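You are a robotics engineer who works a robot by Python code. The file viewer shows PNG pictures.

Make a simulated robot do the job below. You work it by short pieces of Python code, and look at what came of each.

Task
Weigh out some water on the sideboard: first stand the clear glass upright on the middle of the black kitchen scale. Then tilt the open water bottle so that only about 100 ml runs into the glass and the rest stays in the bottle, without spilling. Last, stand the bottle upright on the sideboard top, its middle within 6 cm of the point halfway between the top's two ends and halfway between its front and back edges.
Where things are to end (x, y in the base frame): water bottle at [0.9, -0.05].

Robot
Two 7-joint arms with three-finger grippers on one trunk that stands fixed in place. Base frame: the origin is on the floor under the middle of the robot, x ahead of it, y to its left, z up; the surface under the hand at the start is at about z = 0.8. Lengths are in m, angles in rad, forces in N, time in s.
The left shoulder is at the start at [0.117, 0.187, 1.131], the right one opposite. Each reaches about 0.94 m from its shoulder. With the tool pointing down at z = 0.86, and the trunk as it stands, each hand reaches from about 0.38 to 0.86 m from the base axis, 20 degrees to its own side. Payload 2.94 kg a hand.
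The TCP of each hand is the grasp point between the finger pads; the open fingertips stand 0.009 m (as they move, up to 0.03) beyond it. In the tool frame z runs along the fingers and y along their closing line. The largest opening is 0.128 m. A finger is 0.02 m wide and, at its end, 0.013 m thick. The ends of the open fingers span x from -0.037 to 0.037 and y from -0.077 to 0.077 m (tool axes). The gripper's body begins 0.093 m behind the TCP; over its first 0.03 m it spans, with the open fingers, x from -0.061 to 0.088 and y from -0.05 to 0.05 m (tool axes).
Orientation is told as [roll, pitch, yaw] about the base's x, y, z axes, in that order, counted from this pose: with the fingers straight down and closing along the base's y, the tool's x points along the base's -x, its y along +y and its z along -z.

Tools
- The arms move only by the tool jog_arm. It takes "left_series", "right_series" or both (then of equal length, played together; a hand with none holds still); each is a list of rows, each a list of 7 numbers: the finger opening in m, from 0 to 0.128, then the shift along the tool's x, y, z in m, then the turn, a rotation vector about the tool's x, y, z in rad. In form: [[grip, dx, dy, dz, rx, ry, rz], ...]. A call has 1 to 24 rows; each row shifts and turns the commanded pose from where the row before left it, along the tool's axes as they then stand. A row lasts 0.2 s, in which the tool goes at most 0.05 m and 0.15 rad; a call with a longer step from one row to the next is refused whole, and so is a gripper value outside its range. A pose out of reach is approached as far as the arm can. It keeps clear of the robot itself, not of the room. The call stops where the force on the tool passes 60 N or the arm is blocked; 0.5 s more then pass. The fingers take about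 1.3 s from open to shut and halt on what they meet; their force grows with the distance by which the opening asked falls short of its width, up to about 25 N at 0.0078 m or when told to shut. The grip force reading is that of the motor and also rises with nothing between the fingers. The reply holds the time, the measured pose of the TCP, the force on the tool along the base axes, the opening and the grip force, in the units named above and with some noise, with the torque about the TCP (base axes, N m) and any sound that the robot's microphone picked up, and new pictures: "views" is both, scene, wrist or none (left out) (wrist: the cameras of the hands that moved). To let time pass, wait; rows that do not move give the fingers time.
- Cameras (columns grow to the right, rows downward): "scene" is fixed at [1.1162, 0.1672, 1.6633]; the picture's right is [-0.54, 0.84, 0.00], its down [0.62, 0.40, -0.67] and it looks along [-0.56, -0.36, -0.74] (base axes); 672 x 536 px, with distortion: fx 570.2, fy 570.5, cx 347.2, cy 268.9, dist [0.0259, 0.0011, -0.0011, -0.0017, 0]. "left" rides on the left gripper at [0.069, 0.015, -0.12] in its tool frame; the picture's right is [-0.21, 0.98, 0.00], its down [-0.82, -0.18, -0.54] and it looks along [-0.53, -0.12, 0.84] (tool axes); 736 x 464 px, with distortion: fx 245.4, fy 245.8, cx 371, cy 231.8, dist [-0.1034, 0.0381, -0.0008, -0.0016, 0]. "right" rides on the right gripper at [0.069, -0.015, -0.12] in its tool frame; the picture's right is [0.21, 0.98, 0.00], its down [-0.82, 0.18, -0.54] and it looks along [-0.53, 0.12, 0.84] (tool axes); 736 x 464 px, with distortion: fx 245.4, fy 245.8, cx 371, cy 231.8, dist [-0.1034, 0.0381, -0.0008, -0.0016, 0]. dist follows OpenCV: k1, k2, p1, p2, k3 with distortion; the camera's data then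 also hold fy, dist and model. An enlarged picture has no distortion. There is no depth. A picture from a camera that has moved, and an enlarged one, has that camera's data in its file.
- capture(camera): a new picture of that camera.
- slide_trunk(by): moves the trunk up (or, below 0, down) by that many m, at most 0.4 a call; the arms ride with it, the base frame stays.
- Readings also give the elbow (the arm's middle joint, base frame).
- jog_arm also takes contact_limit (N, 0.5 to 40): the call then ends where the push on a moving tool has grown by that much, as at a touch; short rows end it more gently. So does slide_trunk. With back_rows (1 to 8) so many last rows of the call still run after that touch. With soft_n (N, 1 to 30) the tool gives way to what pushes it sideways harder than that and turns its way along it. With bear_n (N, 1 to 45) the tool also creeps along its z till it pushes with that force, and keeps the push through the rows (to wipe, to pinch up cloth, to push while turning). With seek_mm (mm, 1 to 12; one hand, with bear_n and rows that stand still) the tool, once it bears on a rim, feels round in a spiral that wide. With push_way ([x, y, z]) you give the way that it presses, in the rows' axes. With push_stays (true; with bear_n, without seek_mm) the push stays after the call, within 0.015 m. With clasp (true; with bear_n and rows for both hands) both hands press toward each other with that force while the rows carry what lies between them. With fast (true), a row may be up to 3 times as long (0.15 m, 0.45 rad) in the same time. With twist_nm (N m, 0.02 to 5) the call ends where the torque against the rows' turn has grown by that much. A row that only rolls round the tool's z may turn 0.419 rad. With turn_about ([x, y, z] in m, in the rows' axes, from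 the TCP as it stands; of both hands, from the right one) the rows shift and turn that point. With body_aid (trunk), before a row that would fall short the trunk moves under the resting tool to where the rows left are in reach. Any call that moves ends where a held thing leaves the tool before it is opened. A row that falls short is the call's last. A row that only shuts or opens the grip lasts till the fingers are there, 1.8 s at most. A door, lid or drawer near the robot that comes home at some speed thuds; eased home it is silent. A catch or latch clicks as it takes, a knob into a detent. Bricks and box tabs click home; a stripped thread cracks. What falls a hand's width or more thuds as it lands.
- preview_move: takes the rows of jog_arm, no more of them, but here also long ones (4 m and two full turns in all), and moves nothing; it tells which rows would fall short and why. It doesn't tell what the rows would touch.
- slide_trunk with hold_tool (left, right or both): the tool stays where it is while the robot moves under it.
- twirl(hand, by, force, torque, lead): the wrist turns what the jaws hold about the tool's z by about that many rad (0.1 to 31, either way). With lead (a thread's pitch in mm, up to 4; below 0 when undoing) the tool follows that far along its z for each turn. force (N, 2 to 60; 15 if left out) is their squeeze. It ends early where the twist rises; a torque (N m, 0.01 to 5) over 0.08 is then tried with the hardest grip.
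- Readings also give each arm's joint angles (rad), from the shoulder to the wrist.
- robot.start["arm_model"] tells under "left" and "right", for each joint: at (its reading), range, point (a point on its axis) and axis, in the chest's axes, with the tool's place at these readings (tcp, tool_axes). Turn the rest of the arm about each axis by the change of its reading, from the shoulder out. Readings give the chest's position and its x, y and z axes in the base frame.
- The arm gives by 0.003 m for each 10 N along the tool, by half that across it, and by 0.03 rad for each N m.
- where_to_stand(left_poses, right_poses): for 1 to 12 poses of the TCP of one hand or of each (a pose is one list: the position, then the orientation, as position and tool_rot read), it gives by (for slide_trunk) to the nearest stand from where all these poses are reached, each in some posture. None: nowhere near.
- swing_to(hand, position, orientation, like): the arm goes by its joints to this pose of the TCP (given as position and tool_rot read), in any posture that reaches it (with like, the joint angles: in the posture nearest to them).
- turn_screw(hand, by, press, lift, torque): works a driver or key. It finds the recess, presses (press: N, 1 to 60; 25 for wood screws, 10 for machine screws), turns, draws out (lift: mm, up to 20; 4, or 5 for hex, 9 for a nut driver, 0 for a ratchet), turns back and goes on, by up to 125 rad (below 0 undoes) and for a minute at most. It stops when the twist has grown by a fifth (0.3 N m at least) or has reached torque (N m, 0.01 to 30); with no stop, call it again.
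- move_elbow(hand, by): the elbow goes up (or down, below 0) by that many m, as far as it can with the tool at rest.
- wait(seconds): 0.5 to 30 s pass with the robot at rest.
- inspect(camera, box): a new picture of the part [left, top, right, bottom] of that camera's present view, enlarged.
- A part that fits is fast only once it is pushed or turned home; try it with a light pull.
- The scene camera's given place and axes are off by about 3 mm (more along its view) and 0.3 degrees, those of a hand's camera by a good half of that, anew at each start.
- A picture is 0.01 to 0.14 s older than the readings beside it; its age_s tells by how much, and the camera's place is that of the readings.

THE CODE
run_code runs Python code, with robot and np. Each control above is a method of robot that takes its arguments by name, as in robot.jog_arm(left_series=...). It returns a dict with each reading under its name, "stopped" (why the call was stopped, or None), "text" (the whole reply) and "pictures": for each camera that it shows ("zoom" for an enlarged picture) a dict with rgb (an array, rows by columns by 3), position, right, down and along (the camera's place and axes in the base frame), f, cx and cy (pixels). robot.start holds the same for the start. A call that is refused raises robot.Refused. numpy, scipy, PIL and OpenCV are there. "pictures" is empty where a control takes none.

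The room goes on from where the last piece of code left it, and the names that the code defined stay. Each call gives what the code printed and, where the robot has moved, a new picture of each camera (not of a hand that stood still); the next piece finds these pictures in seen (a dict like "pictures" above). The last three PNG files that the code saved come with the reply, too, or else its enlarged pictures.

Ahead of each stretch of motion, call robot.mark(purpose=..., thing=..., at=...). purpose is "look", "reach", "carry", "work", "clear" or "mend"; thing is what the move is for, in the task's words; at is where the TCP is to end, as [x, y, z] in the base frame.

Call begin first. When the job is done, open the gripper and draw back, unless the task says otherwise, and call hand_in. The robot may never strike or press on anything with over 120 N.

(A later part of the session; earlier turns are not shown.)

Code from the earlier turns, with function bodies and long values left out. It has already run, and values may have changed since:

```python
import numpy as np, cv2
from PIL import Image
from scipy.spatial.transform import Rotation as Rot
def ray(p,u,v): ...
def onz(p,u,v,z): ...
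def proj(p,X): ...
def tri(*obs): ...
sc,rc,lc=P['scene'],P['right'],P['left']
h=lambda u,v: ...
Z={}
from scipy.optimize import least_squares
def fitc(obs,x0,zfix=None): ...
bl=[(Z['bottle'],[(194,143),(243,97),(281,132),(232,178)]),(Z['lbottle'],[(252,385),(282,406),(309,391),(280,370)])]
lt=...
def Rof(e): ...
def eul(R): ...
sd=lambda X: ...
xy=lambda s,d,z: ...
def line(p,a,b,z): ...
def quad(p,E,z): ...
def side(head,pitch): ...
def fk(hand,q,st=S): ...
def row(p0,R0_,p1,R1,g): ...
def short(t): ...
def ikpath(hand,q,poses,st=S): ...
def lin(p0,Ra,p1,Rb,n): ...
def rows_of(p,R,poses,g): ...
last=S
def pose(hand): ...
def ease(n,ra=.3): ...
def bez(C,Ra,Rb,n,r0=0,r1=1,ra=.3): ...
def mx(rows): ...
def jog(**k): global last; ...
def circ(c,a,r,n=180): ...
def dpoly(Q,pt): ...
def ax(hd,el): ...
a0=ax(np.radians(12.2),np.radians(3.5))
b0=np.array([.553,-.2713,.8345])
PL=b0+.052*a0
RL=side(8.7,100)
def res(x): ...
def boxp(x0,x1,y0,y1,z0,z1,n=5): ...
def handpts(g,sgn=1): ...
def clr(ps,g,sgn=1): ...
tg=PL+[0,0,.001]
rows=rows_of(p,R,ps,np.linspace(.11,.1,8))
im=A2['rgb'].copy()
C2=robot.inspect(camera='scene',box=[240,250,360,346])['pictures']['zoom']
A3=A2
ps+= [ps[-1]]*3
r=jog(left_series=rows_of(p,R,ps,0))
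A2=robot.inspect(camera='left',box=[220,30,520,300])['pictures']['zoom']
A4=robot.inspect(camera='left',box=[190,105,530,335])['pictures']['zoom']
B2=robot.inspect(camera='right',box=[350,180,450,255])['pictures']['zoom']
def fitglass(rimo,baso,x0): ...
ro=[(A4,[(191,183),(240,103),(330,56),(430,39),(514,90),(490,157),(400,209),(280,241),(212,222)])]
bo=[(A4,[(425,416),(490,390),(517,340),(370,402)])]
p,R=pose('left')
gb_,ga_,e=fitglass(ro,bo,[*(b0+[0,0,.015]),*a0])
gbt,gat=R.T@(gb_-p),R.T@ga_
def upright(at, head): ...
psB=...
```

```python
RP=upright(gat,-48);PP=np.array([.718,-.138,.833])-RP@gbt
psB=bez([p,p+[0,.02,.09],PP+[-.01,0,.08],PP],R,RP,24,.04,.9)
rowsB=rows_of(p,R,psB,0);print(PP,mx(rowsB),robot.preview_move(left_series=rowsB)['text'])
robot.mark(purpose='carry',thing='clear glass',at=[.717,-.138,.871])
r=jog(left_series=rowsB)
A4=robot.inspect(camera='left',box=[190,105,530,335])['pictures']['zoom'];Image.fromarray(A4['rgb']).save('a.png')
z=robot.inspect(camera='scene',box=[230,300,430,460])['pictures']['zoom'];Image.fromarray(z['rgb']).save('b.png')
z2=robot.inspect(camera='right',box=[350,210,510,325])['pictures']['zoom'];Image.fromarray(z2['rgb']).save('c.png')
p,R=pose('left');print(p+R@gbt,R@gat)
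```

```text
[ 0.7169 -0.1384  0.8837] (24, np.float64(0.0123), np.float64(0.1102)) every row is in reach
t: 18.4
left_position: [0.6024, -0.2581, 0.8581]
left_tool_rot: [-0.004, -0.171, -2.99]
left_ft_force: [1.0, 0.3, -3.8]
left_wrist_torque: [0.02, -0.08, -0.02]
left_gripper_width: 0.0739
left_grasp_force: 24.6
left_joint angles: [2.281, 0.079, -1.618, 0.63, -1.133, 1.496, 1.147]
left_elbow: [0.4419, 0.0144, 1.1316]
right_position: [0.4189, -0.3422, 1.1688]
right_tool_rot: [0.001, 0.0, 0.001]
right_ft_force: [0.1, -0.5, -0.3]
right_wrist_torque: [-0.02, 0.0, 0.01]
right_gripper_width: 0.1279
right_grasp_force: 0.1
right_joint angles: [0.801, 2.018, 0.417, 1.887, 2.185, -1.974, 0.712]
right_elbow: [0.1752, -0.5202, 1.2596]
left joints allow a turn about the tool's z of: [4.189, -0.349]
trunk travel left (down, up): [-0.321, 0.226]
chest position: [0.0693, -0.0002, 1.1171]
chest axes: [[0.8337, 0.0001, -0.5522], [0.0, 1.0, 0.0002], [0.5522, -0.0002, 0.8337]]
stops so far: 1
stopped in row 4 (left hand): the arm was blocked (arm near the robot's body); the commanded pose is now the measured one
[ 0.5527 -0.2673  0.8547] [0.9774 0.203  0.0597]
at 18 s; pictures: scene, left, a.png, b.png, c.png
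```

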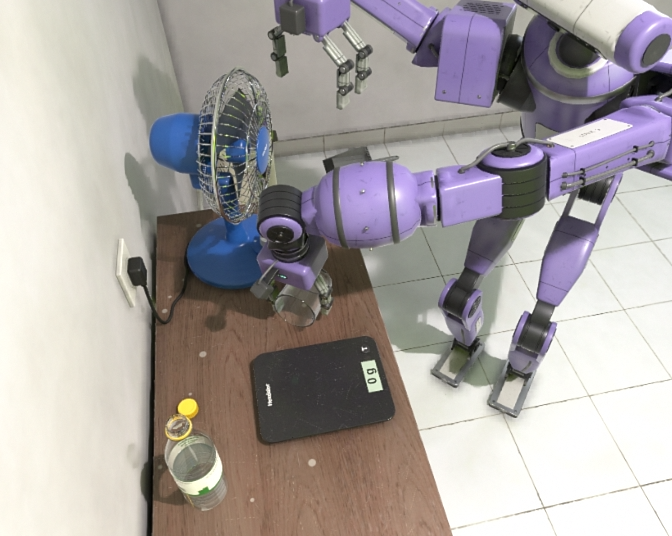

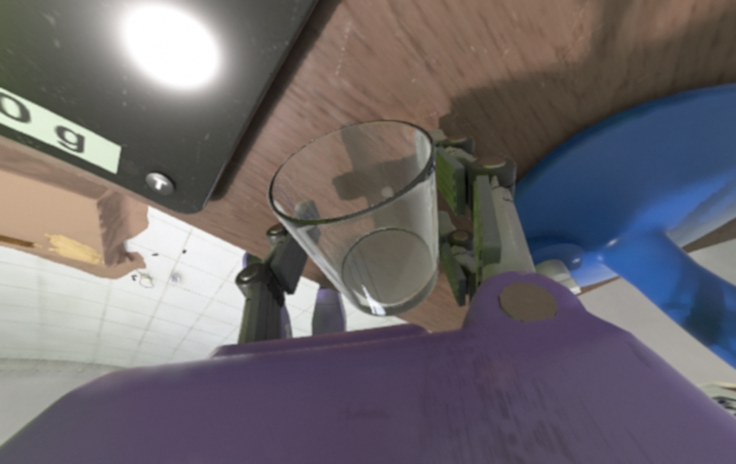

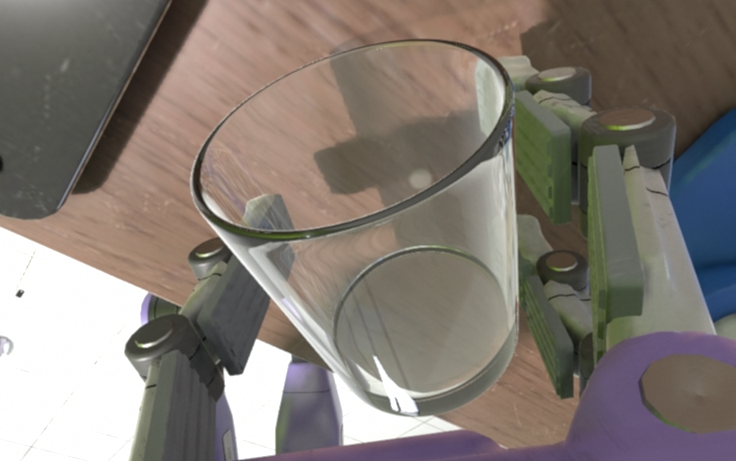

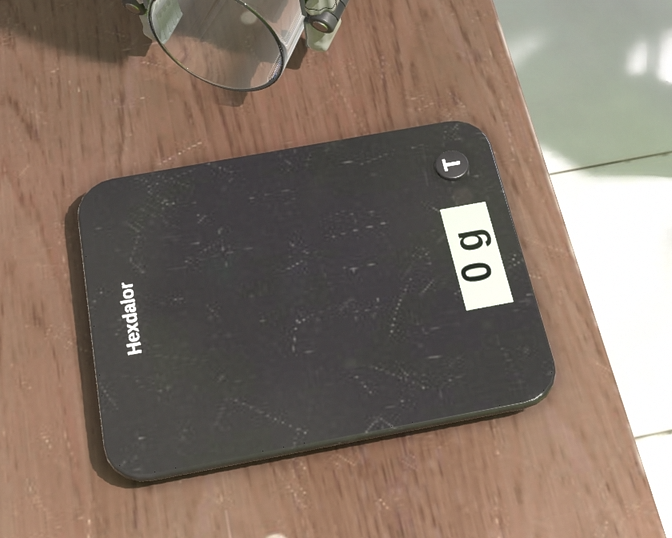

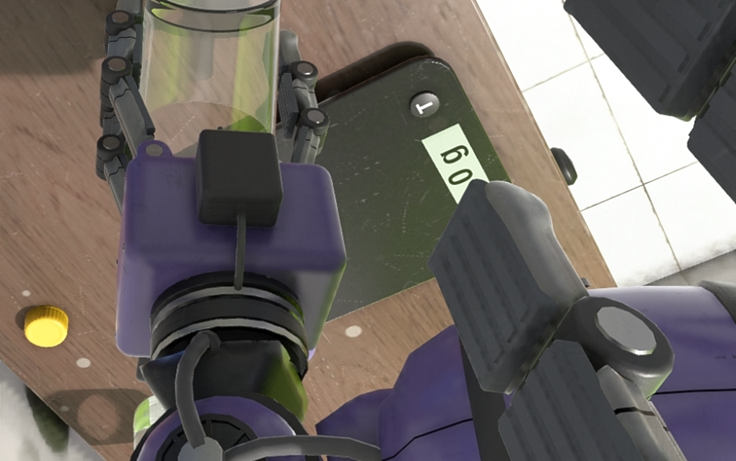

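```python
p,R=pose('left')
for c1 in([0,.02,.09],[0,.05,.07],[.02,.05,.06]):
  for r0 in(0,.1):
    ps_=bez([p,p+c1,PP+[-.01,0,.08],PP],R,RP,22,r0,.9,.2)
    print(c1,r0,mx(rows_of(p,R,ps_,0)),short(robot.preview_move(left_series=rows_of(p,R,ps_,0))['text']))
r=robot.capture(camera='right');Image.fromarray(r['pictures']['right']['rgb']).save('a.png')
z=robot.inspect(camera='scene',box=[190,130,440,340])['pictures']['zoom'];Image.fromarray(z['rgb']).save('b.png')
z=robot.inspect(camera='scene',box=[420,0,672,230])['pictures']['zoom'];Image.fromarray(z['rgb']).save('c.png')
```

```text
[0, 0.02, 0.09] 0 (22, np.float64(0.0123), np.float64(0.1051)) every row is in reach
[0, 0.02, 0.09] 0.1 (22, np.float64(0.0123), np.float64(0.1183)) every row is in reach
[0, 0.05, 0.07] 0 (22, np.float64(0.0117), np.float64(0.1051)) every row is in reach
[0, 0.05, 0.07] 0.1 (22, np.float64(0.0117), np.float64(0.1183)) every row is in reach
[0.02, 0.05, 0.06] 0 (22, np.float64(0.0113), np.float64(0.1051)) every row is in reach
[0.02, 0.05, 0.06] 0.1 (22, np.float64(0.0113), np.float64(0.1183)) every row is in reach
at 18 s; pictures: scene, a.png, b.png, c.png
```

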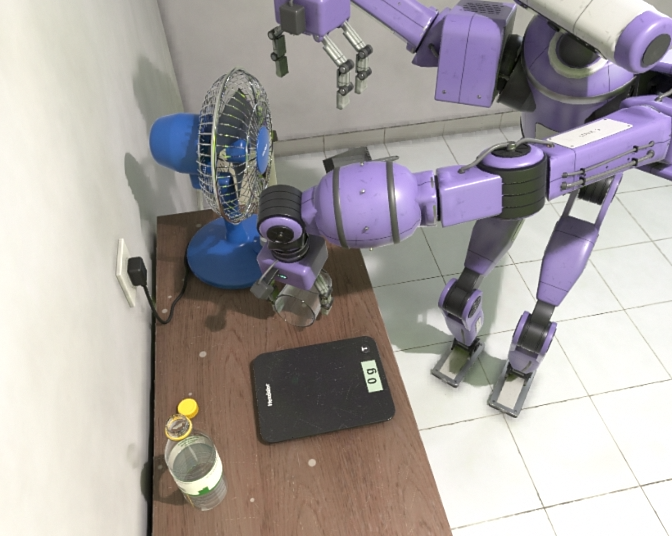

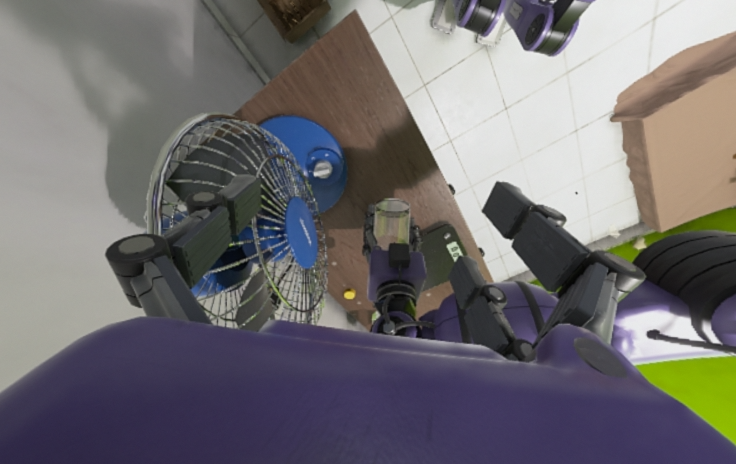

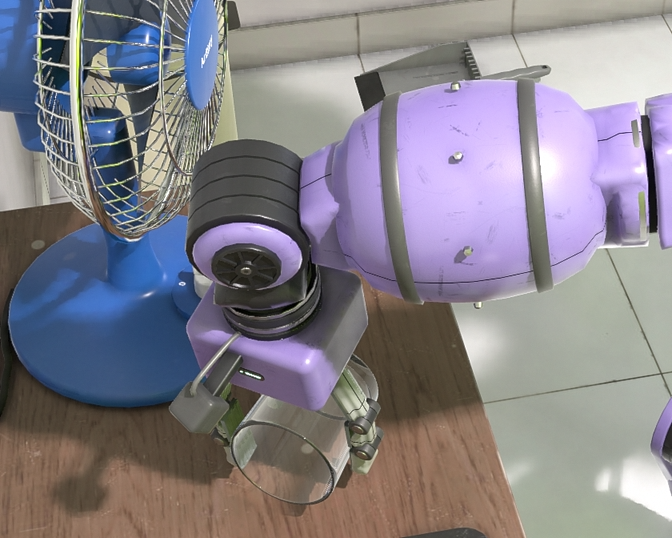

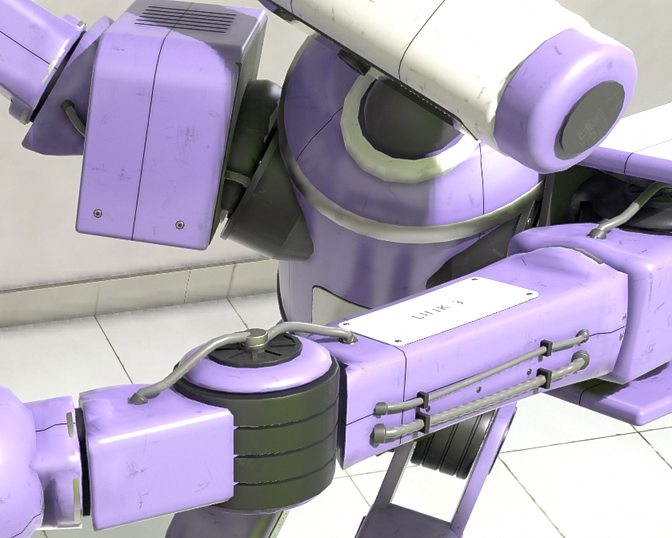

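```python
psB=bez([p,p+[0,.04,.08],PP+[-.01,0,.08],PP],R,RP,21,0,.88,.2)
rowsB=rows_of(p,R,psB,0)
robot.mark(purpose='carry',thing='clear glass',at=[.717,-.138,.871])
r=jog(left_series=rowsB)
A4=robot.inspect(camera='left',box=[190,105,530,335])['pictures']['zoom'];Image.fromarray(A4['rgb']).save('a.png')
z=robot.inspect(camera='scene',box=[230,300,430,460])['pictures']['zoom'];Image.fromarray(z['rgb']).save('b.png')
z2=robot.inspect(camera='right',box=[350,210,510,325])['pictures']['zoom'];Image.fromarray(z2['rgb']).save('c.png')
p,R=pose('left');print(p+R@gbt,R@gat)
```

```text
t: 24.4
left_position: [0.7179, -0.1366, 0.8815]
left_tool_rot: [-0.194, 1.333, 2.099]
left_ft_force: [-0.4, 0.7, -3.0]
left_wrist_torque: [-0.02, -0.02, -0.01]
left_gripper_width: 0.0739
left_grasp_force: 24.5
left_joint angles: [1.299, 0.641, -0.75, 1.707, -2.683, 0.49, 0.408]
left_elbow: [0.3756, 0.3148, 0.886]
right_position: [0.4187, -0.3419, 1.1689]
right_tool_rot: [0.001, 0.0, 0.001]
right_ft_force: [0.2, 0.1, 0.3]
right_wrist_torque: [-0.02, -0.01, 0.01]
right_gripper_width: 0.1279
right_grasp_force: 0.1
right_joint angles: [0.801, 2.018, 0.417, 1.887, 2.185, -1.974, 0.712]
right_elbow: [0.1752, -0.5202, 1.2596]
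left joints allow a turn about the tool's z of: [3.665, -3.491]
trunk travel left (down, up): [-0.321, 0.226]
chest position: [0.0691, 0.0001, 1.1171]
chest axes: [[0.8338, 0.0, -0.5521], [0.0, 1.0, 0.0], [0.5521, 0.0, 0.8338]]
stops so far: 1
[ 0.7186 -0.1364  0.8308] [0.0084 0.0034 1.    ]
at 24 s; pictures: scene, left, a.png, b.png, c.png
```

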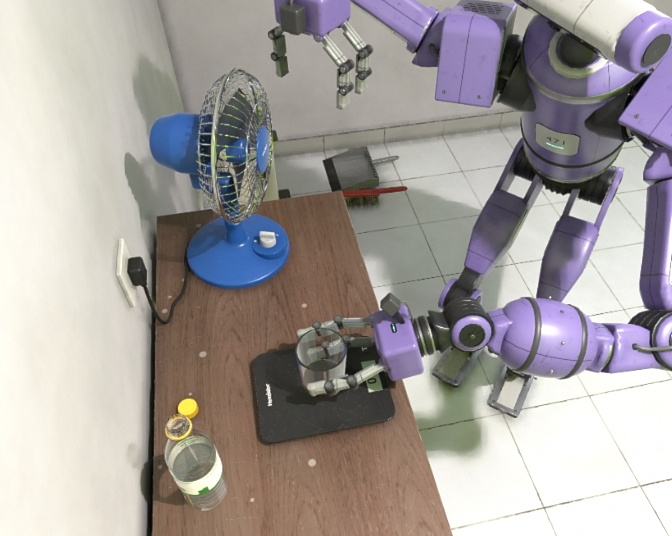

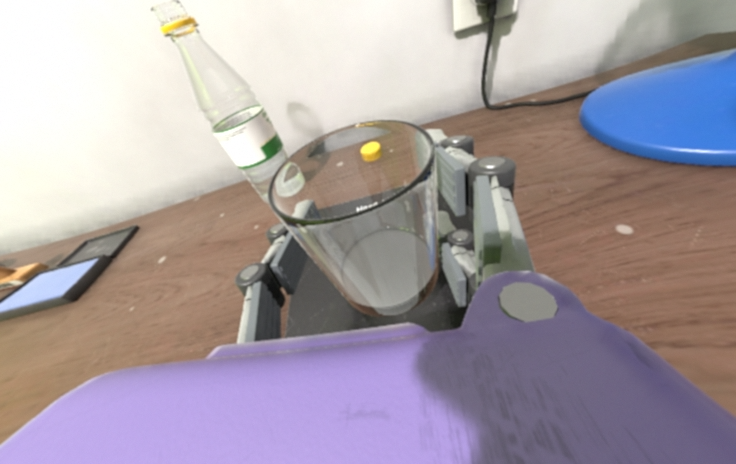

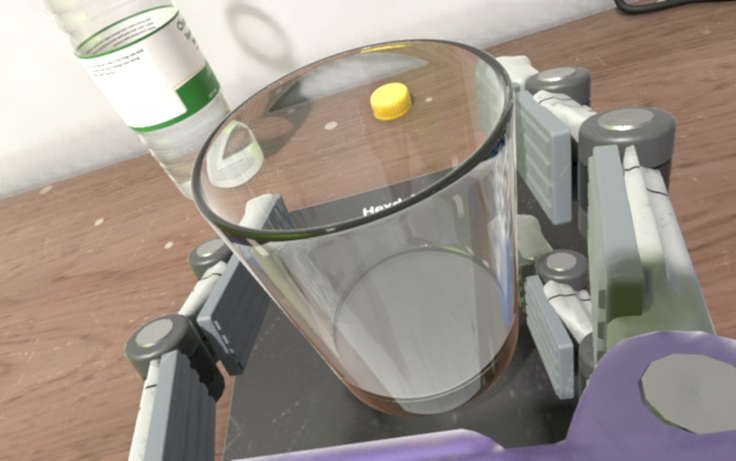

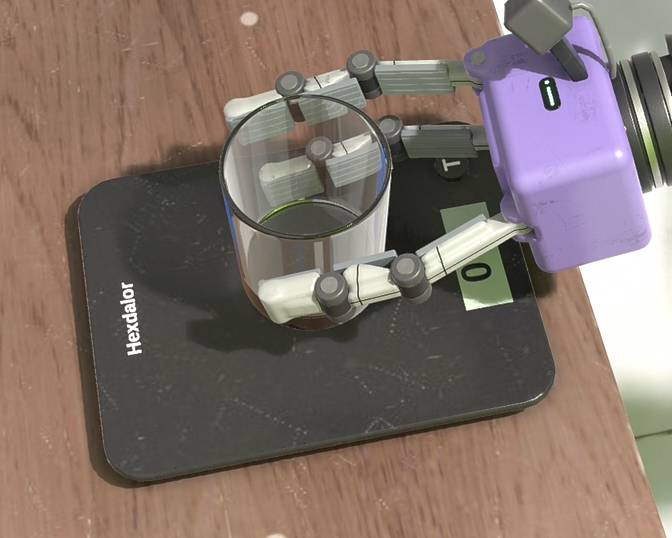

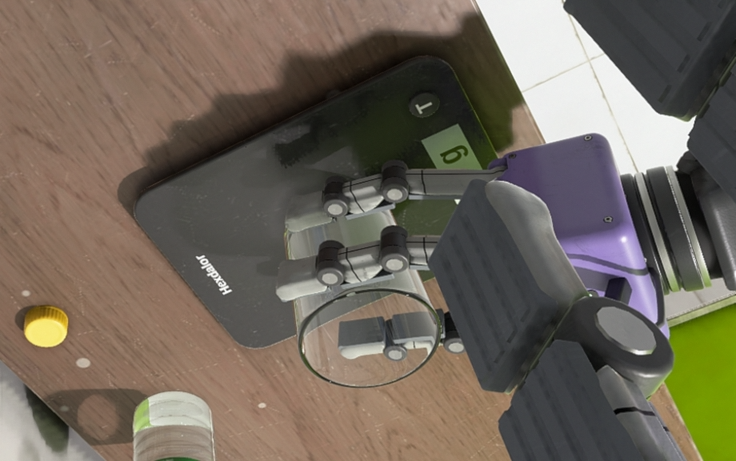

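```python
p,R=pose('left')
ps=[(p+np.array([-.0005,-.001,0])*min(1,k/.007)+[0,0,-k],R) for k in (.002,.005,.0075,.009,.0102,.0112,.0122,.013)]
r=jog(left_series=rows_of(p,R,ps,0),contact_limit=3)
p,R=pose('left');print(p+R@gbt,R@gat)
z=robot.inspect(camera='scene',box=[280,315,410,419])['pictures']['zoom'];Image.fromarray(z['rgb']).save('b.png')
BZ=robot.inspect(camera='left',box=[100,0,380,210])['pictures']['zoom'];Image.fromarray(BZ['rgb']).save('a.png')
```

```text
t: 26.2
left_position: [0.7172, -0.1381, 0.8697]
left_tool_rot: [-0.199, 1.333, 2.098]
left_ft_force: [-0.3, -0.6, -1.0]
left_wrist_torque: [0.01, -0.02, 0.0]
left_gripper_width: 0.0739
left_grasp_force: 24.4
left_joint angles: [1.26, 0.604, -0.714, 1.688, -2.66, 0.483, 0.328]
left_elbow: [0.3665, 0.3051, 0.87]
right_position: [0.4188, -0.3419, 1.1689]
right_tool_rot: [0.001, 0.0, 0.001]
right_ft_force: [0.2, 0.2, 0.2]
right_wrist_torque: [0.01, 0.0, 0.0]
right_gripper_width: 0.1279
right_grasp_force: 0.1
right_joint angles: [0.801, 2.018, 0.417, 1.887, 2.185, -1.974, 0.712]
right_elbow: [0.1728, -0.5178, 1.2602]
left joints allow a turn about the tool's z of: [3.665, -3.316]
trunk travel left (down, up): [-0.321, 0.226]
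chest position: [0.0692, 0.0001, 1.1175]
chest axes: [[0.8339, 0.0, -0.5519], [0.0, 1.0, 0.0], [0.5519, 0.0, 0.8339]]
stops so far: 1
[ 0.7179 -0.1378  0.819 ] [0.0073 0.0029 1.    ]
at 26 s; pictures: scene, left, b.png, a.png
```

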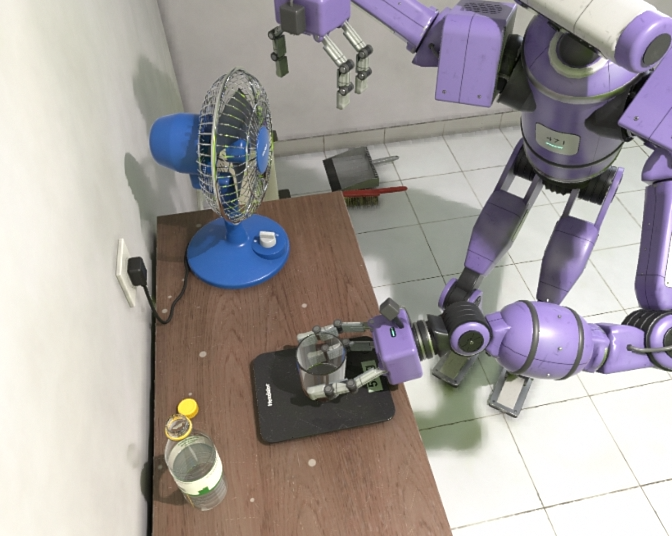

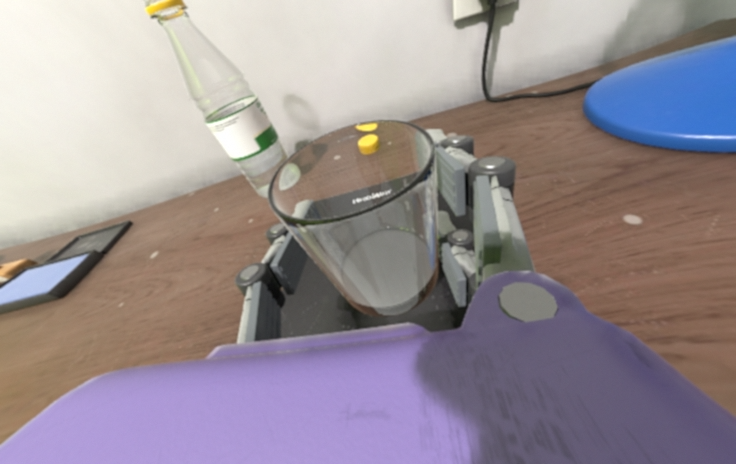

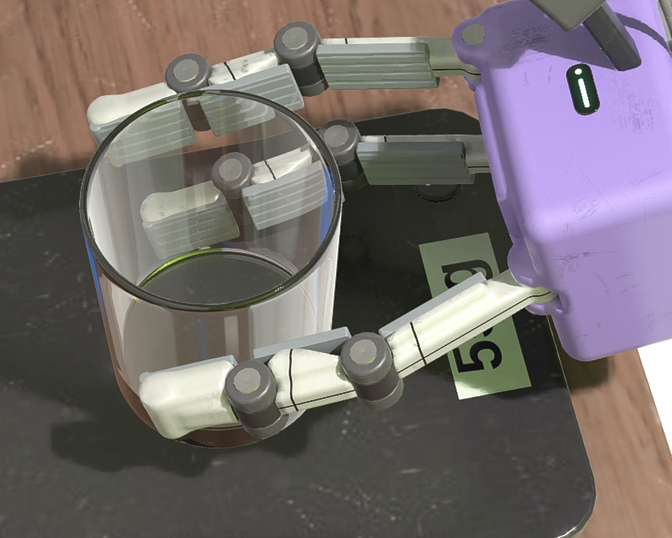

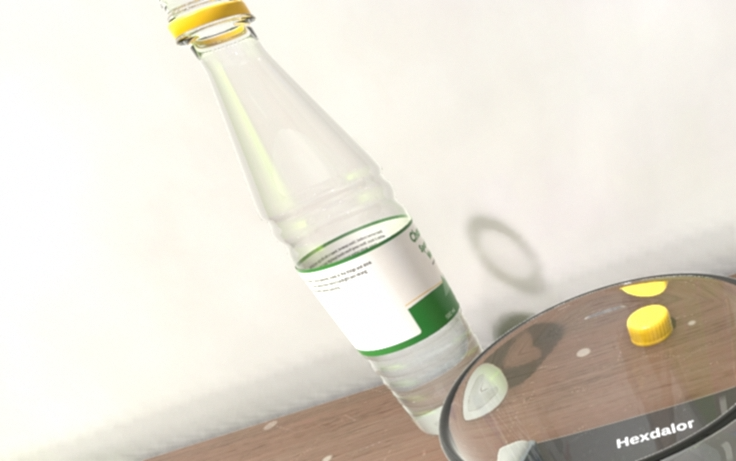

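```python
def cam_at(p,R,sgn):
    r_=np.array([-.2146*sgn,.9767,0]);d_=np.array([-.8218,-.1805*sgn,-.5404]);a_=np.array([-.5278,-.1162*sgn,.8413])
    return dict(position=p+R@[.069,.015*sgn,-.12],right=R@r_,down=R@d_,along=R@a_,f=245.4,fy=245.8,cx=371,cy=231.8,dist=lc['dist'])
pr_,Rr_=pose('right')
DISP=np.array([[.6872,-.0659,.8204],[.6444,-.1081,.8204],[.6276,-.091,.8204],[.6703,-.0485,.8204]])
for tp,e in [([.47,-.24,1.17],[0,-25,40]),([.46,-.25,1.17],[0,-25,35]),([.48,-.24,1.18],[10,-25,20]),([.48,-.24,1.18],[15,-20,10]),([.45,-.25,1.16],[0,-20,35])]:
    RR=Rof(np.radians(e));tp=np.array(tp)
    ps=bez([pr_,tp],Rr_,RR,14)
    o=ikpath('right',last['right_joint angles'],ps,last)[-1]
    print(tp,e,short(robot.preview_move(right_series=rows_of(pr_,Rr_,ps,.128))['text']),o[0].round(2),o[1].round(3),o[2].round(3))
    print('  fan',[c[0] for c in clr(ps,.128,-1)],[c[0] for c in clr([(tp-[0,0,k],RR) for k in(.04,.08,.12)],.128,-1)])
    print('  view',proj(cam_at(tp-[0,0,.12],RR,-1),np.array([DISP.mean(0),[.718,-.138,.93],[.81,-.046,.93]])).round().tolist())
# bottle profile
BC=np.array([.951,-.188])
def prof(pic,u,v):
    o,r_=ray(pic,u,v);t=((BC-o[:2])@r_[:2])/(r_[:2]@r_[:2]);X=o+t*r_
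    return round(X[2]-.8,4),round(float(np.cross(np.r_[r_[:2]/np.linalg.norm(r_[:2]),0],np.r_[X[:2]-BC,0])[2]),4)
print([prof(BZ,*q) for q in[(195,52),(207,70),(235,145),(263,215),(297,268),(360,355),(385,385),(415,423)]])
print([prof(BZ,*q) for q in[(250,25),(262,43),(325,108),(382,172),(412,220),(460,310),(478,338)]])
o,r_=ray(Z['bottle'],335,222)
for z_ in(.89,.895,.9,.905):print(z_,np.linalg.norm(onz(Z['bottle'],335,222,z_)[:2]-[.952,-.190]))
import PIL,glob;print(PIL.__version__)
```

```text
[ 0.47 -0.24  1.17] [0, -25, 40] every row is in reach [ 0.77  1.98  0.5   2.04  2.16 -1.5   0.16] [ 0.176 -0.524  1.248] [ 0.393 -0.305  1.386]
  fan [0.016, 0.016, 0.019, 0.02, 0.024, 0.03, 0.037, 0.044, 0.049, 0.055, 0.062, 0.068, 0.072, 0.073] [0.068, 0.063, 0.06]
  view [[358.0, 196.0], [300.0, 239.0], [309.0, 270.0]]
[ 0.46 -0.25  1.17] [0, -25, 35] every row is in reach [ 0.83  1.91  0.5   2.08  2.1  -1.59  0.29] [ 0.18  -0.531  1.228] [ 0.378 -0.308  1.386]
  fan [0.017, 0.017, 0.02, 0.02, 0.023, 0.028, 0.034, 0.04, 0.047, 0.052, 0.057, 0.062, 0.066, 0.067] [0.063, 0.059, 0.056]
  view [[369.0, 202.0], [315.0, 247.0], [325.0, 276.0]]
[ 0.48 -0.24  1.18] [10, -25, 20] every row is in reach [ 0.76  2.    0.49  2.    2.18 -1.47  0.43] [ 0.175 -0.521  1.254] [ 0.401 -0.313  1.392]
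  fan [0.017, 0.017, 0.02, 0.02, 0.024, 0.029, 0.035, 0.041, 0.047, 0.054, 0.06, 0.065, 0.068, 0.069] [0.063, 0.057, 0.055]
  view [[378.0, 184.0], [334.0, 241.0], [352.0, 268.0]]
[ 0.48 -0.24  1.18] [15, -20, 10] every row is in reach [ 0.72  2.04  0.48  1.95  2.25 -1.47  0.56] [ 0.174 -0.514  1.268] [ 0.413 -0.314  1.396]
  fan [0.017, 0.017, 0.021, 0.022, 0.025, 0.03, 0.036, 0.042, 0.047, 0.053, 0.059, 0.064, 0.067, 0.068] [0.06, 0.056, 0.052]
  view [[383.0, 190.0], [349.0, 253.0], [372.0, 278.0]]
[ 0.45 -0.25  1.16] [0, -20, 35] every row is in reach [ 0.79  1.97  0.49  2.08  2.15 -1.6   0.28] [ 0.176 -0.525  1.246] [ 0.383 -0.297  1.384]
  fan [0.017, 0.017, 0.02, 0.021, 0.024, 0.03, 0.036, 0.043, 0.049, 0.054, 0.059, 0.065, 0.068, 0.069] [0.066, 0.063, 0.061]
  view [[362.0, 223.0], [308.0, 268.0], [318.0, 298.0]]
[(np.float64(0.1892), 0.0147), (np.float64(0.1834), 0.0148), (np.float64(0.1594), 0.0233), (np.float64(0.1335), 0.0317), (np.float64(0.1091), 0.0339), (np.float64(0.059), 0.0351), (np.float64(0.0373), 0.034), (np.float64(0.007), 0.0334)]
[(np.float64(0.1913), -0.01), (np.float64(0.1855), -0.0104), (np.float64(0.1601), -0.0194), (np.float64(0.131), -0.0279), (np.float64(0.1076), -0.0294), (np.float64(0.0562), -0.0284), (np.float64(0.0366), -0.0297)]
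0.89 0.032450978749751405
0.895 0.03016279066019685
0.9 0.02795183024478132
0.905 0.025837930309594453
12.3.0
at 26 s; pictures: scene
```

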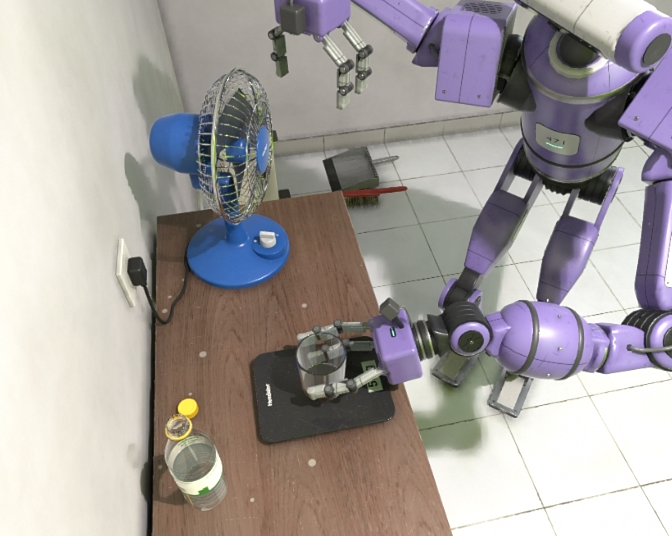

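```python
BC=np.array([.952,-.1865])
RB=side(-45,15);PB=np.array([*BC,.883])-.006*np.array([.7071,-.7071,0])
p,R=pose('left');pr_,Rr_=pose('right')
PRE=PB-.12*RB[:,2]+[0,0,.12]
psl=bez([p,p+[0,0,.13],p+[0,0,.19],PRE],R,RB,16,.45,1)
PRT=np.array([.48,-.24,1.18]);RRT=Rof(np.radians([15,-20,10]))
psr=bez([pr_,PRT],Rr_,RRT,16)
rl=rows_of(p,R,psl,.11);rr=rows_of(pr_,Rr_,psr,.128)
print([sd(x[0]).round(3).tolist() for x in psl]);print(mx(rl),robot.preview_move(left_series=rl,right_series=rr)['text'])
robot.mark(purpose='clear',thing='clear glass',at=(p+[0,0,.11]).tolist())
last=robot.jog_arm(left_series=[[.11,0,0,0,0,0,0]]);print(last['left_gripper_width'],last['stopped'])
if last['left_gripper_width']>.105:
    robot.mark(purpose='reach',thing='water bottle',at=PB.tolist())
    r=jog(left_series=rl,right_series=rr)
GS=robot.inspect(camera='scene',box=[240,320,410,456])['pictures']['zoom'];Image.fromarray(GS['rgb']).save('b.png')
```

```text
[[0.409, 0.605, 0.873], [0.409, 0.605, 0.884], [0.41, 0.605, 0.901], [0.41, 0.605, 0.922], [0.411, 0.606, 0.945], [0.413, 0.607, 0.967], [0.418, 0.61, 0.99], [0.426, 0.615, 1.01], [0.44, 0.623, 1.026], [0.458, 0.634, 1.036], [0.477, 0.645, 1.039], [0.497, 0.657, 1.04], [0.515, 0.667, 1.038], [0.529, 0.676, 1.036], [0.538, 0.681, 1.035], [0.541, 0.683, 1.034]]
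(16, np.float64(0.0229), np.float64(0.0123)) every row is in reach
0.1095 None
t: 31.1
left_position: [0.8654, -0.1012, 1.033]
left_tool_rot: [-0.026, 1.316, 2.33]
left_ft_force: [-0.4, -0.3, 0.0]
left_wrist_torque: [0.0, -0.01, -0.01]
left_gripper_width: 0.1095
left_grasp_force: 0.0
left_joint angles: [1.602, 0.496, -0.394, 1.271, -2.189, 0.737, -0.162]
left_elbow: [0.4473, 0.2366, 0.9632]
right_position: [0.4789, -0.2389, 1.1816]
right_tool_rot: [0.262, -0.345, 0.174]
right_ft_force: [0.3, 0.6, 0.2]
right_wrist_torque: [0.02, 0.02, 0.01]
right_gripper_width: 0.1279
right_grasp_force: 0.0
right_joint angles: [0.723, 2.053, 0.476, 1.95, 2.257, -1.471, 0.559]
right_elbow: [0.1722, -0.5118, 1.2695]
left joints allow a turn about the tool's z of: [3.316, -3.84]
right joints allow a turn about the tool's z of: [2.793, -3.491]
trunk travel left (down, up): [-0.321, 0.226]
chest position: [0.0691, 0.0001, 1.1172]
chest axes: [[0.8338, 0.0, -0.552], [0.0, 1.0, 0.0], [0.552, 0.0, 0.8338]]
stops so far: 1
at 31 s; pictures: scene, right, left, b.png
```

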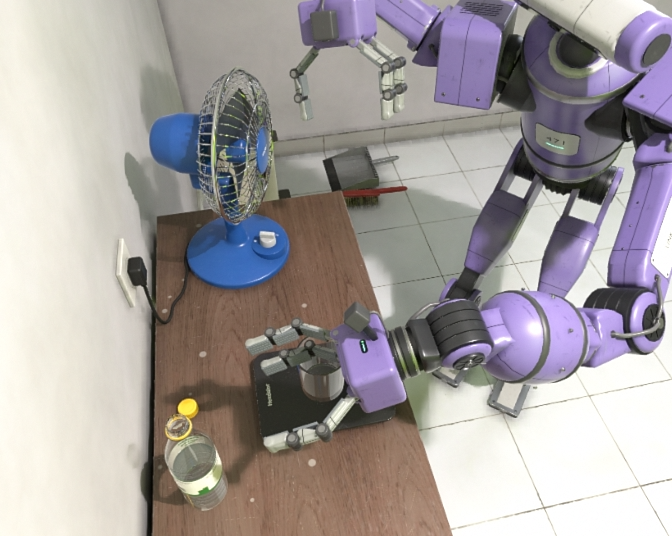

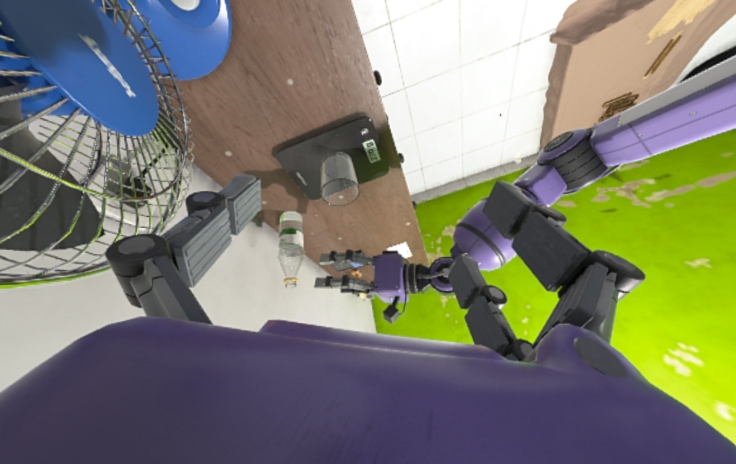

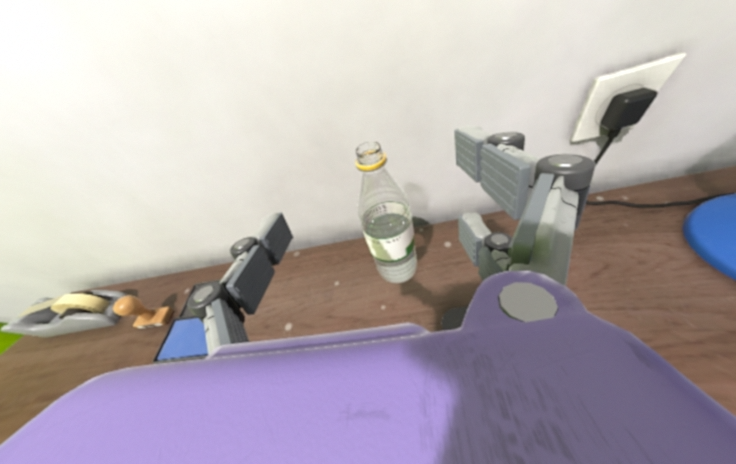

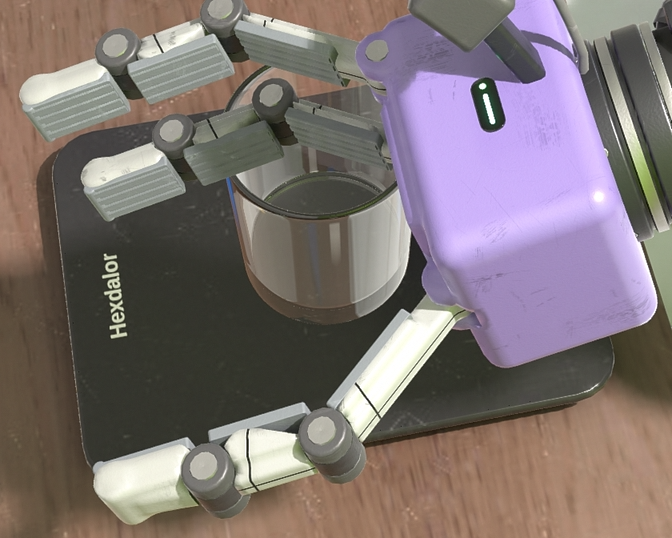

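```python
BZ2=robot.inspect(camera='left',box=[290,130,480,290])['pictures']['zoom'];Image.fromarray(BZ2['rgb']).save('a.png')
robot.mark(purpose='reach',thing='water bottle',at=PB.tolist())
last=robot.slide_trunk(by=-.12);print(last['text'])
def zoom_at(cam,pts,m=10):
    pic=robot.capture(camera=cam)['pictures'][cam];q=proj(pic,np.array(pts));H,W=pic['rgb'].shape[:2]
    b=[max(0,int(q[:,0].min()-m)),max(0,int(q[:,1].min()-m)),min(W,int(q[:,0].max()+m)),min(H,int(q[:,1].max()+m))]
    return robot.inspect(camera=cam,box=b)['pictures']['zoom'],b
GR,b=zoom_at('right',np.vstack([DISP,circ(np.array([.718,-.138,.912]),np.array([0,0,1.]),.04)]));print(b);Image.fromarray(GR['rgb']).save('b.png')
GS=robot.inspect(camera='scene',box=[280,320,400,416])['pictures']['zoom'];Image.fromarray(GS['rgb']).save('c.png')
```

```text
t: 33.2
left_position: [0.8632, -0.0985, 0.9162]
left_tool_rot: [-0.026, 1.314, 2.331]
left_ft_force: [0.0, -0.1, 0.2]
left_wrist_torque: [0.01, 0.02, -0.01]
left_gripper_width: 0.1101
left_grasp_force: 0.0
left_joint angles: [1.663, 0.576, -0.431, 1.408, -2.246, 0.756, -0.03]
left_elbow: [0.466, 0.2572, 0.8375]
right_position: [0.4797, -0.2399, 1.0622]
right_tool_rot: [0.262, -0.347, 0.174]
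right_ft_force: [-0.1, 0.0, -0.2]
right_wrist_torque: [0.0, -0.05, 0.0]
right_gripper_width: 0.1279
right_grasp_force: 0.0
right_joint angles: [0.929, 1.941, 0.515, 2.023, 2.197, -1.606, 0.682]
right_elbow: [0.2111, -0.5257, 1.1093]
trunk travel left (down, up): [-0.201, 0.346]
chest position: [0.0957, 0.0003, 1.0001]
chest axes: [[0.7711, 0.0, -0.6367], [0.0, 1.0, 0.0], [0.6367, 0.0, 0.7711]]
stops so far: 1
[314, 167, 402, 264]
at 33 s; pictures: scene, right, left, a.png, b.png, c.png
```

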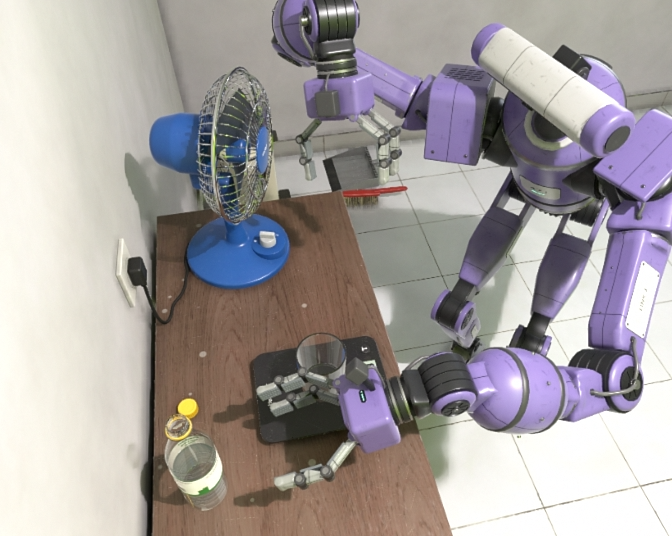

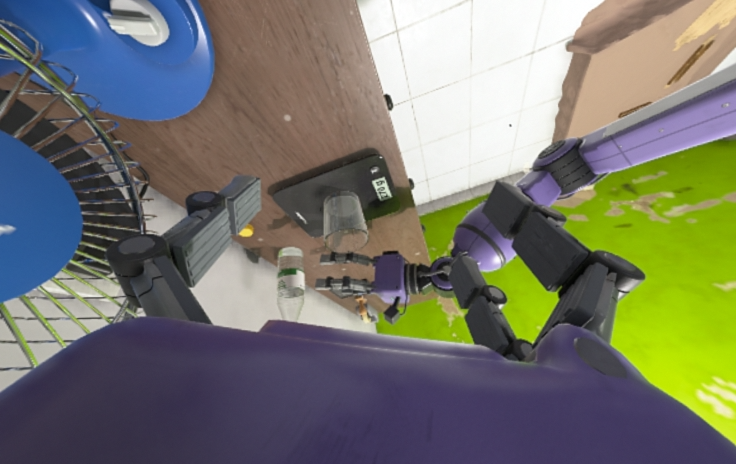

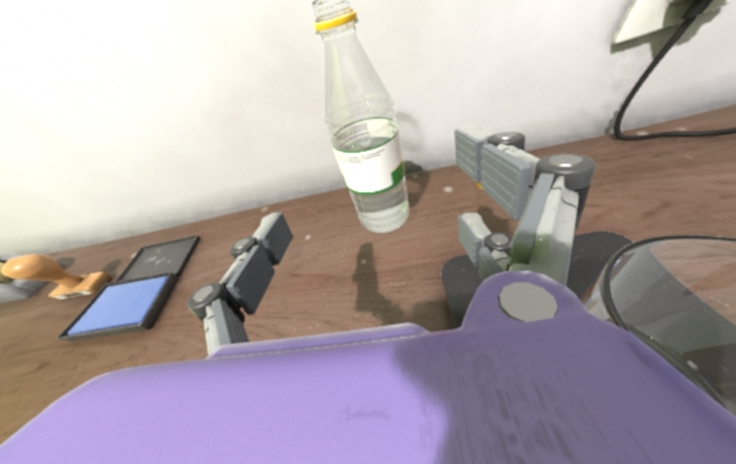

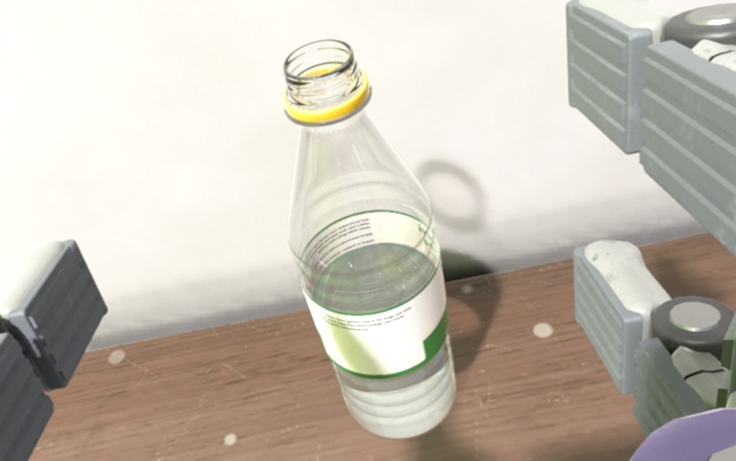

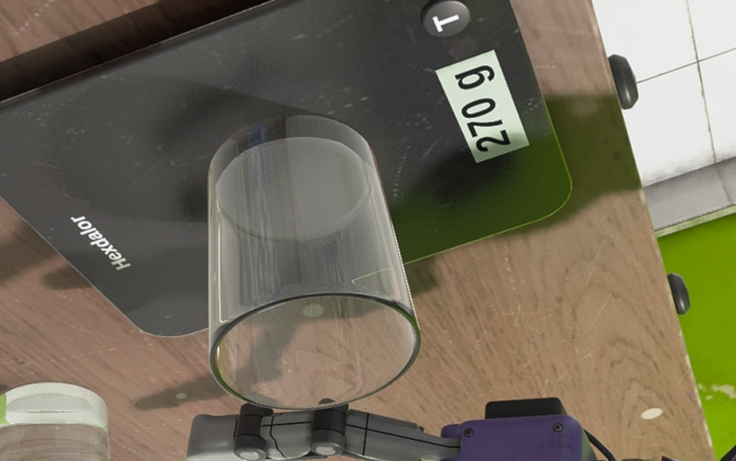

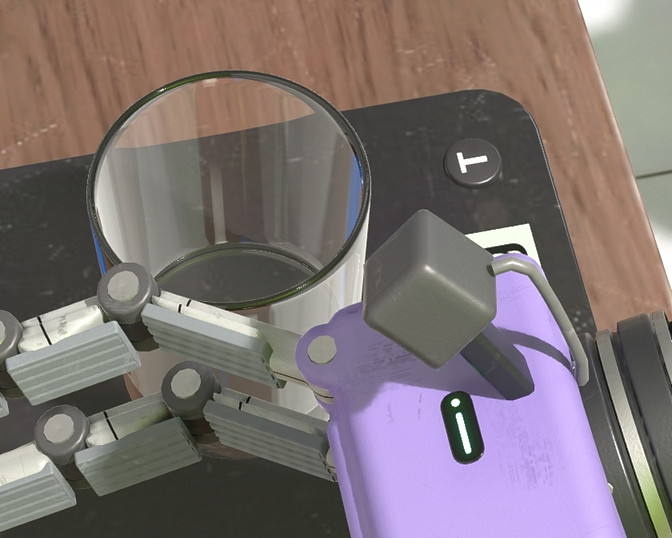

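```python
lipo=[(BZ2,[(283,68),(322,39),(354,54),(315,83)])]
labt=[(BZ2,[(298,272),(365,209),(440,255),(365,315)])]
print('lip',fitc(lipo+bl,[.95,-.19,.013,1.01]),fitc(lipo,[.95,-.19,.013],1.011))
print('lab',fitc(labt+lt,[.95,-.19,.03,.91]),fitc(labt,[.95,-.19,.03],.912))
print('base',fitc([(BZ2,[(345,402),(370,431),(405,438),(440,422),(456,390)])],[.95,-.19,.03],.803))
for z_ in(.89,.895,.9):print(z_,np.linalg.norm(onz(BZ2,372,243,z_)[:2]-BC))
g1=[(GS,[(87,190),(229,70),(371,187),(240,309),(130,105),(330,105)])];g2=[(GR,[(209,358),(320,293),(421,338),(305,411)])]
print('glass',fitc(g1+g2,[.72,-.14,.04,.91]),fitc(g1,[.72,-.14,.04],.911),fitc(g2,[.72,-.14,.04],.911))
zz=np.linspace(.002,.211,420);rad=np.interp(zz,[0,.008,.132,.16,.185,.19,.211],[.027,.0305,.0305,.021,.012,.011,.011]);dz=zz[1]-zz[0]
def vkeep(th):
    th=np.radians(th);c=np.clip((-.011+(.211-zz)/np.tan(th))/rad,-1,1)
    return 1e6*(rad**2*(np.pi-np.arccos(c)+c*np.sqrt(1-c*c))).sum()*dz
print('V0',1e6*np.pi*(rad[zz<.095]**2).sum()*dz,[(t,int(vkeep(t))) for t in range(66,90,2)])
GC=np.array([.718,-.138,.911]);es=np.array([.7071,.7071,0]);ed=np.array([.7071,-.7071,0]);up=np.array([0,0,1.])
lipt=RB.T@(np.array([*BC,1.011])-PB);bat=RB.T@up
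def bpose(lip,th,head=-45):
    R_=upright(bat,head);hh=np.array([np.cos(np.radians(head)),np.sin(np.radians(head)),0])
    R_=Rot.from_rotvec(hh*np.radians(th)).as_matrix()@R_
    return np.array(lip)-R_@lipt,R_
p,R=pose('left')
for head in(-45,-55):
    seq=lin(p,R,PB,RB,3)+[(PB+[0,0,.03]-.02*ed,RB),bpose(xy(.53,.70,1.05),8,head),bpose(xy(.49,.62,1.03),25,head),bpose(xy(.445,.605,.985),48,head),bpose(xy(.425,.605,.955),66,head),bpose(xy(.422,.605,.948),75,head),bpose(xy(.422,.605,.948),85,head)]
    print(head,robot.preview_move(left_series=rows_of(p,R,seq,.06))['text'])
    for (pp,RR),x in zip(seq,ikpath('left',last['left_joint angles'],seq,last)):print(sd(pp).round(3),x[0].round(2),sd(x[1]).round(3),sd(x[2]).round(3),round((handpts(.062)@RR.T+pp)[:,2].min(),3))
```

```text
lip (array([ 0.9512, -0.1877,  0.0135,  1.0113]), np.float64(0.002986657273394186)) (array([ 0.9525, -0.1867,  0.0136]), np.float64(0.0009717364857883305))
lab (array([ 0.9505, -0.1869,  0.0321,  0.9133]), np.float64(0.0029667974227475073)) (array([ 0.9518, -0.1865,  0.0331]), np.float64(0.0005961275659575535))
base (array([ 0.9531, -0.1878,  0.0319]), np.float64(0.0005502201512538399))
0.89 0.03215396434243327
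0.895 0.026901976192118437
0.9 0.021669624776755762
glass (array([ 0.7158, -0.1401,  0.0399,  0.9113]), np.float64(0.0014341564462647324)) (array([ 0.7161, -0.1409,  0.0398]), np.float64(0.00031718151074584117)) (array([ 0.7158, -0.1387,  0.04  ]), np.float64(0.0003179400635328067))
V0 271.0124226496059 [(66, 450), (68, 443), (70, 435), (72, 425), (74, 411), (76, 393), (78, 368), (80, 334), (82, 294), (84, 251), (86, 207), (88, 163)]
-45 every row is in reach
[0.541 0.72  0.905] [ 1.73  0.51 -0.46  1.24 -2.22  0.69 -0.1 ] [0.495 0.177 0.846] [0.54  0.49  0.966] 0.862
[0.541 0.759 0.894] [ 1.81  0.43 -0.49  1.02 -2.15  0.61 -0.22] [0.476 0.211 0.865] [0.541 0.529 0.955] 0.851
[0.541 0.799 0.883] [ 1.93  0.33 -0.49  0.73 -1.99  0.53 -0.44] [0.448 0.248 0.896] [0.541 0.569 0.945] 0.84
[0.541 0.779 0.913] [ 1.9   0.4  -0.51  0.91 -2.09  0.6  -0.27] [0.469 0.23  0.892] [0.541 0.549 0.974] 0.87
[0.548 0.694 0.923] [ 1.73  0.61 -0.52  1.36 -2.27  0.71 -0.07] [0.519 0.153 0.855] [0.539 0.464 0.984] 0.874
[0.544 0.614 0.914] [ 1.57  0.79 -0.54  1.71 -2.46  0.75 -0.05] [0.547 0.076 0.835] [0.518 0.384 0.97 ] 0.855
[0.54  0.599 0.899] [ 1.52  0.82 -0.61  1.8  -2.74  0.72 -0.18] [0.55  0.056 0.827] [0.494 0.369 0.94 ] 0.832
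[0.542 0.599 0.903] [ 1.45  0.74 -0.53  1.81 -2.86  0.72 -0.5 ] [0.53  0.061 0.797] [0.486 0.369 0.928] 0.836
[0.546 0.599 0.915] [ 1.41  0.65 -0.42  1.81 -2.86  0.73 -0.78] [0.509 0.072 0.772] [0.486 0.369 0.931] 0.851
[0.55  0.599 0.937] [ 1.41  0.6  -0.35  1.81 -2.86  0.73 -1.01] [0.499 0.082 0.766] [0.488 0.369 0.942] 0.878
-55 every row is in reach
[0.541 0.72  0.905] [ 1.73  0.51 -0.46  1.24 -2.22  0.69 -0.1 ] [0.495 0.177 0.846] [0.54  0.49  0.966] 0.862
[0.541 0.759 0.894] [ 1.81  0.43 -0.49  1.02 -2.15  0.61 -0.22] [0.476 0.211 0.865] [0.541 0.529 0.955] 0.851
[0.541 0.799 0.883] [ 1.93  0.33 -0.49  0.73 -1.99  0.53 -0.44] [0.448 0.248 0.896] [0.541 0.569 0.945] 0.84
[0.541 0.779 0.913] [ 1.9   0.4  -0.51  0.91 -2.09  0.6  -0.27] [0.469 0.23  0.892] [0.541 0.549 0.974] 0.87
[0.549 0.697 0.923] [ 1.75  0.6  -0.47  1.22 -1.88  0.73 -0.5 ] [0.518 0.16  0.864] [0.58  0.469 0.984] 0.874
[0.544 0.623 0.914] [ 1.59  0.78 -0.5   1.58 -2.07  0.68 -0.46] [0.547 0.081 0.839] [0.559 0.393 0.97 ] 0.855
[0.54  0.616 0.899] [ 1.53  0.8  -0.56  1.67 -2.33  0.58 -0.6 ] [0.548 0.063 0.828] [0.535 0.381 0.94 ] 0.832
[0.541 0.619 0.903] [ 1.53  0.81 -0.6   1.68 -2.52  0.5  -0.72] [0.548 0.062 0.827] [0.526 0.383 0.928] 0.836
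[0.545 0.621 0.915] [ 1.55  0.82 -0.62  1.68 -2.59  0.47 -0.79] [0.551 0.062 0.834] [0.526 0.384 0.931] 0.851
[0.549 0.621 0.937] [ 1.58  0.85 -0.65  1.68 -2.66  0.44 -0.86] [0.557 0.062 0.846] [0.528 0.384 0.942] 0.878
at 33 s; pictures: scene
```

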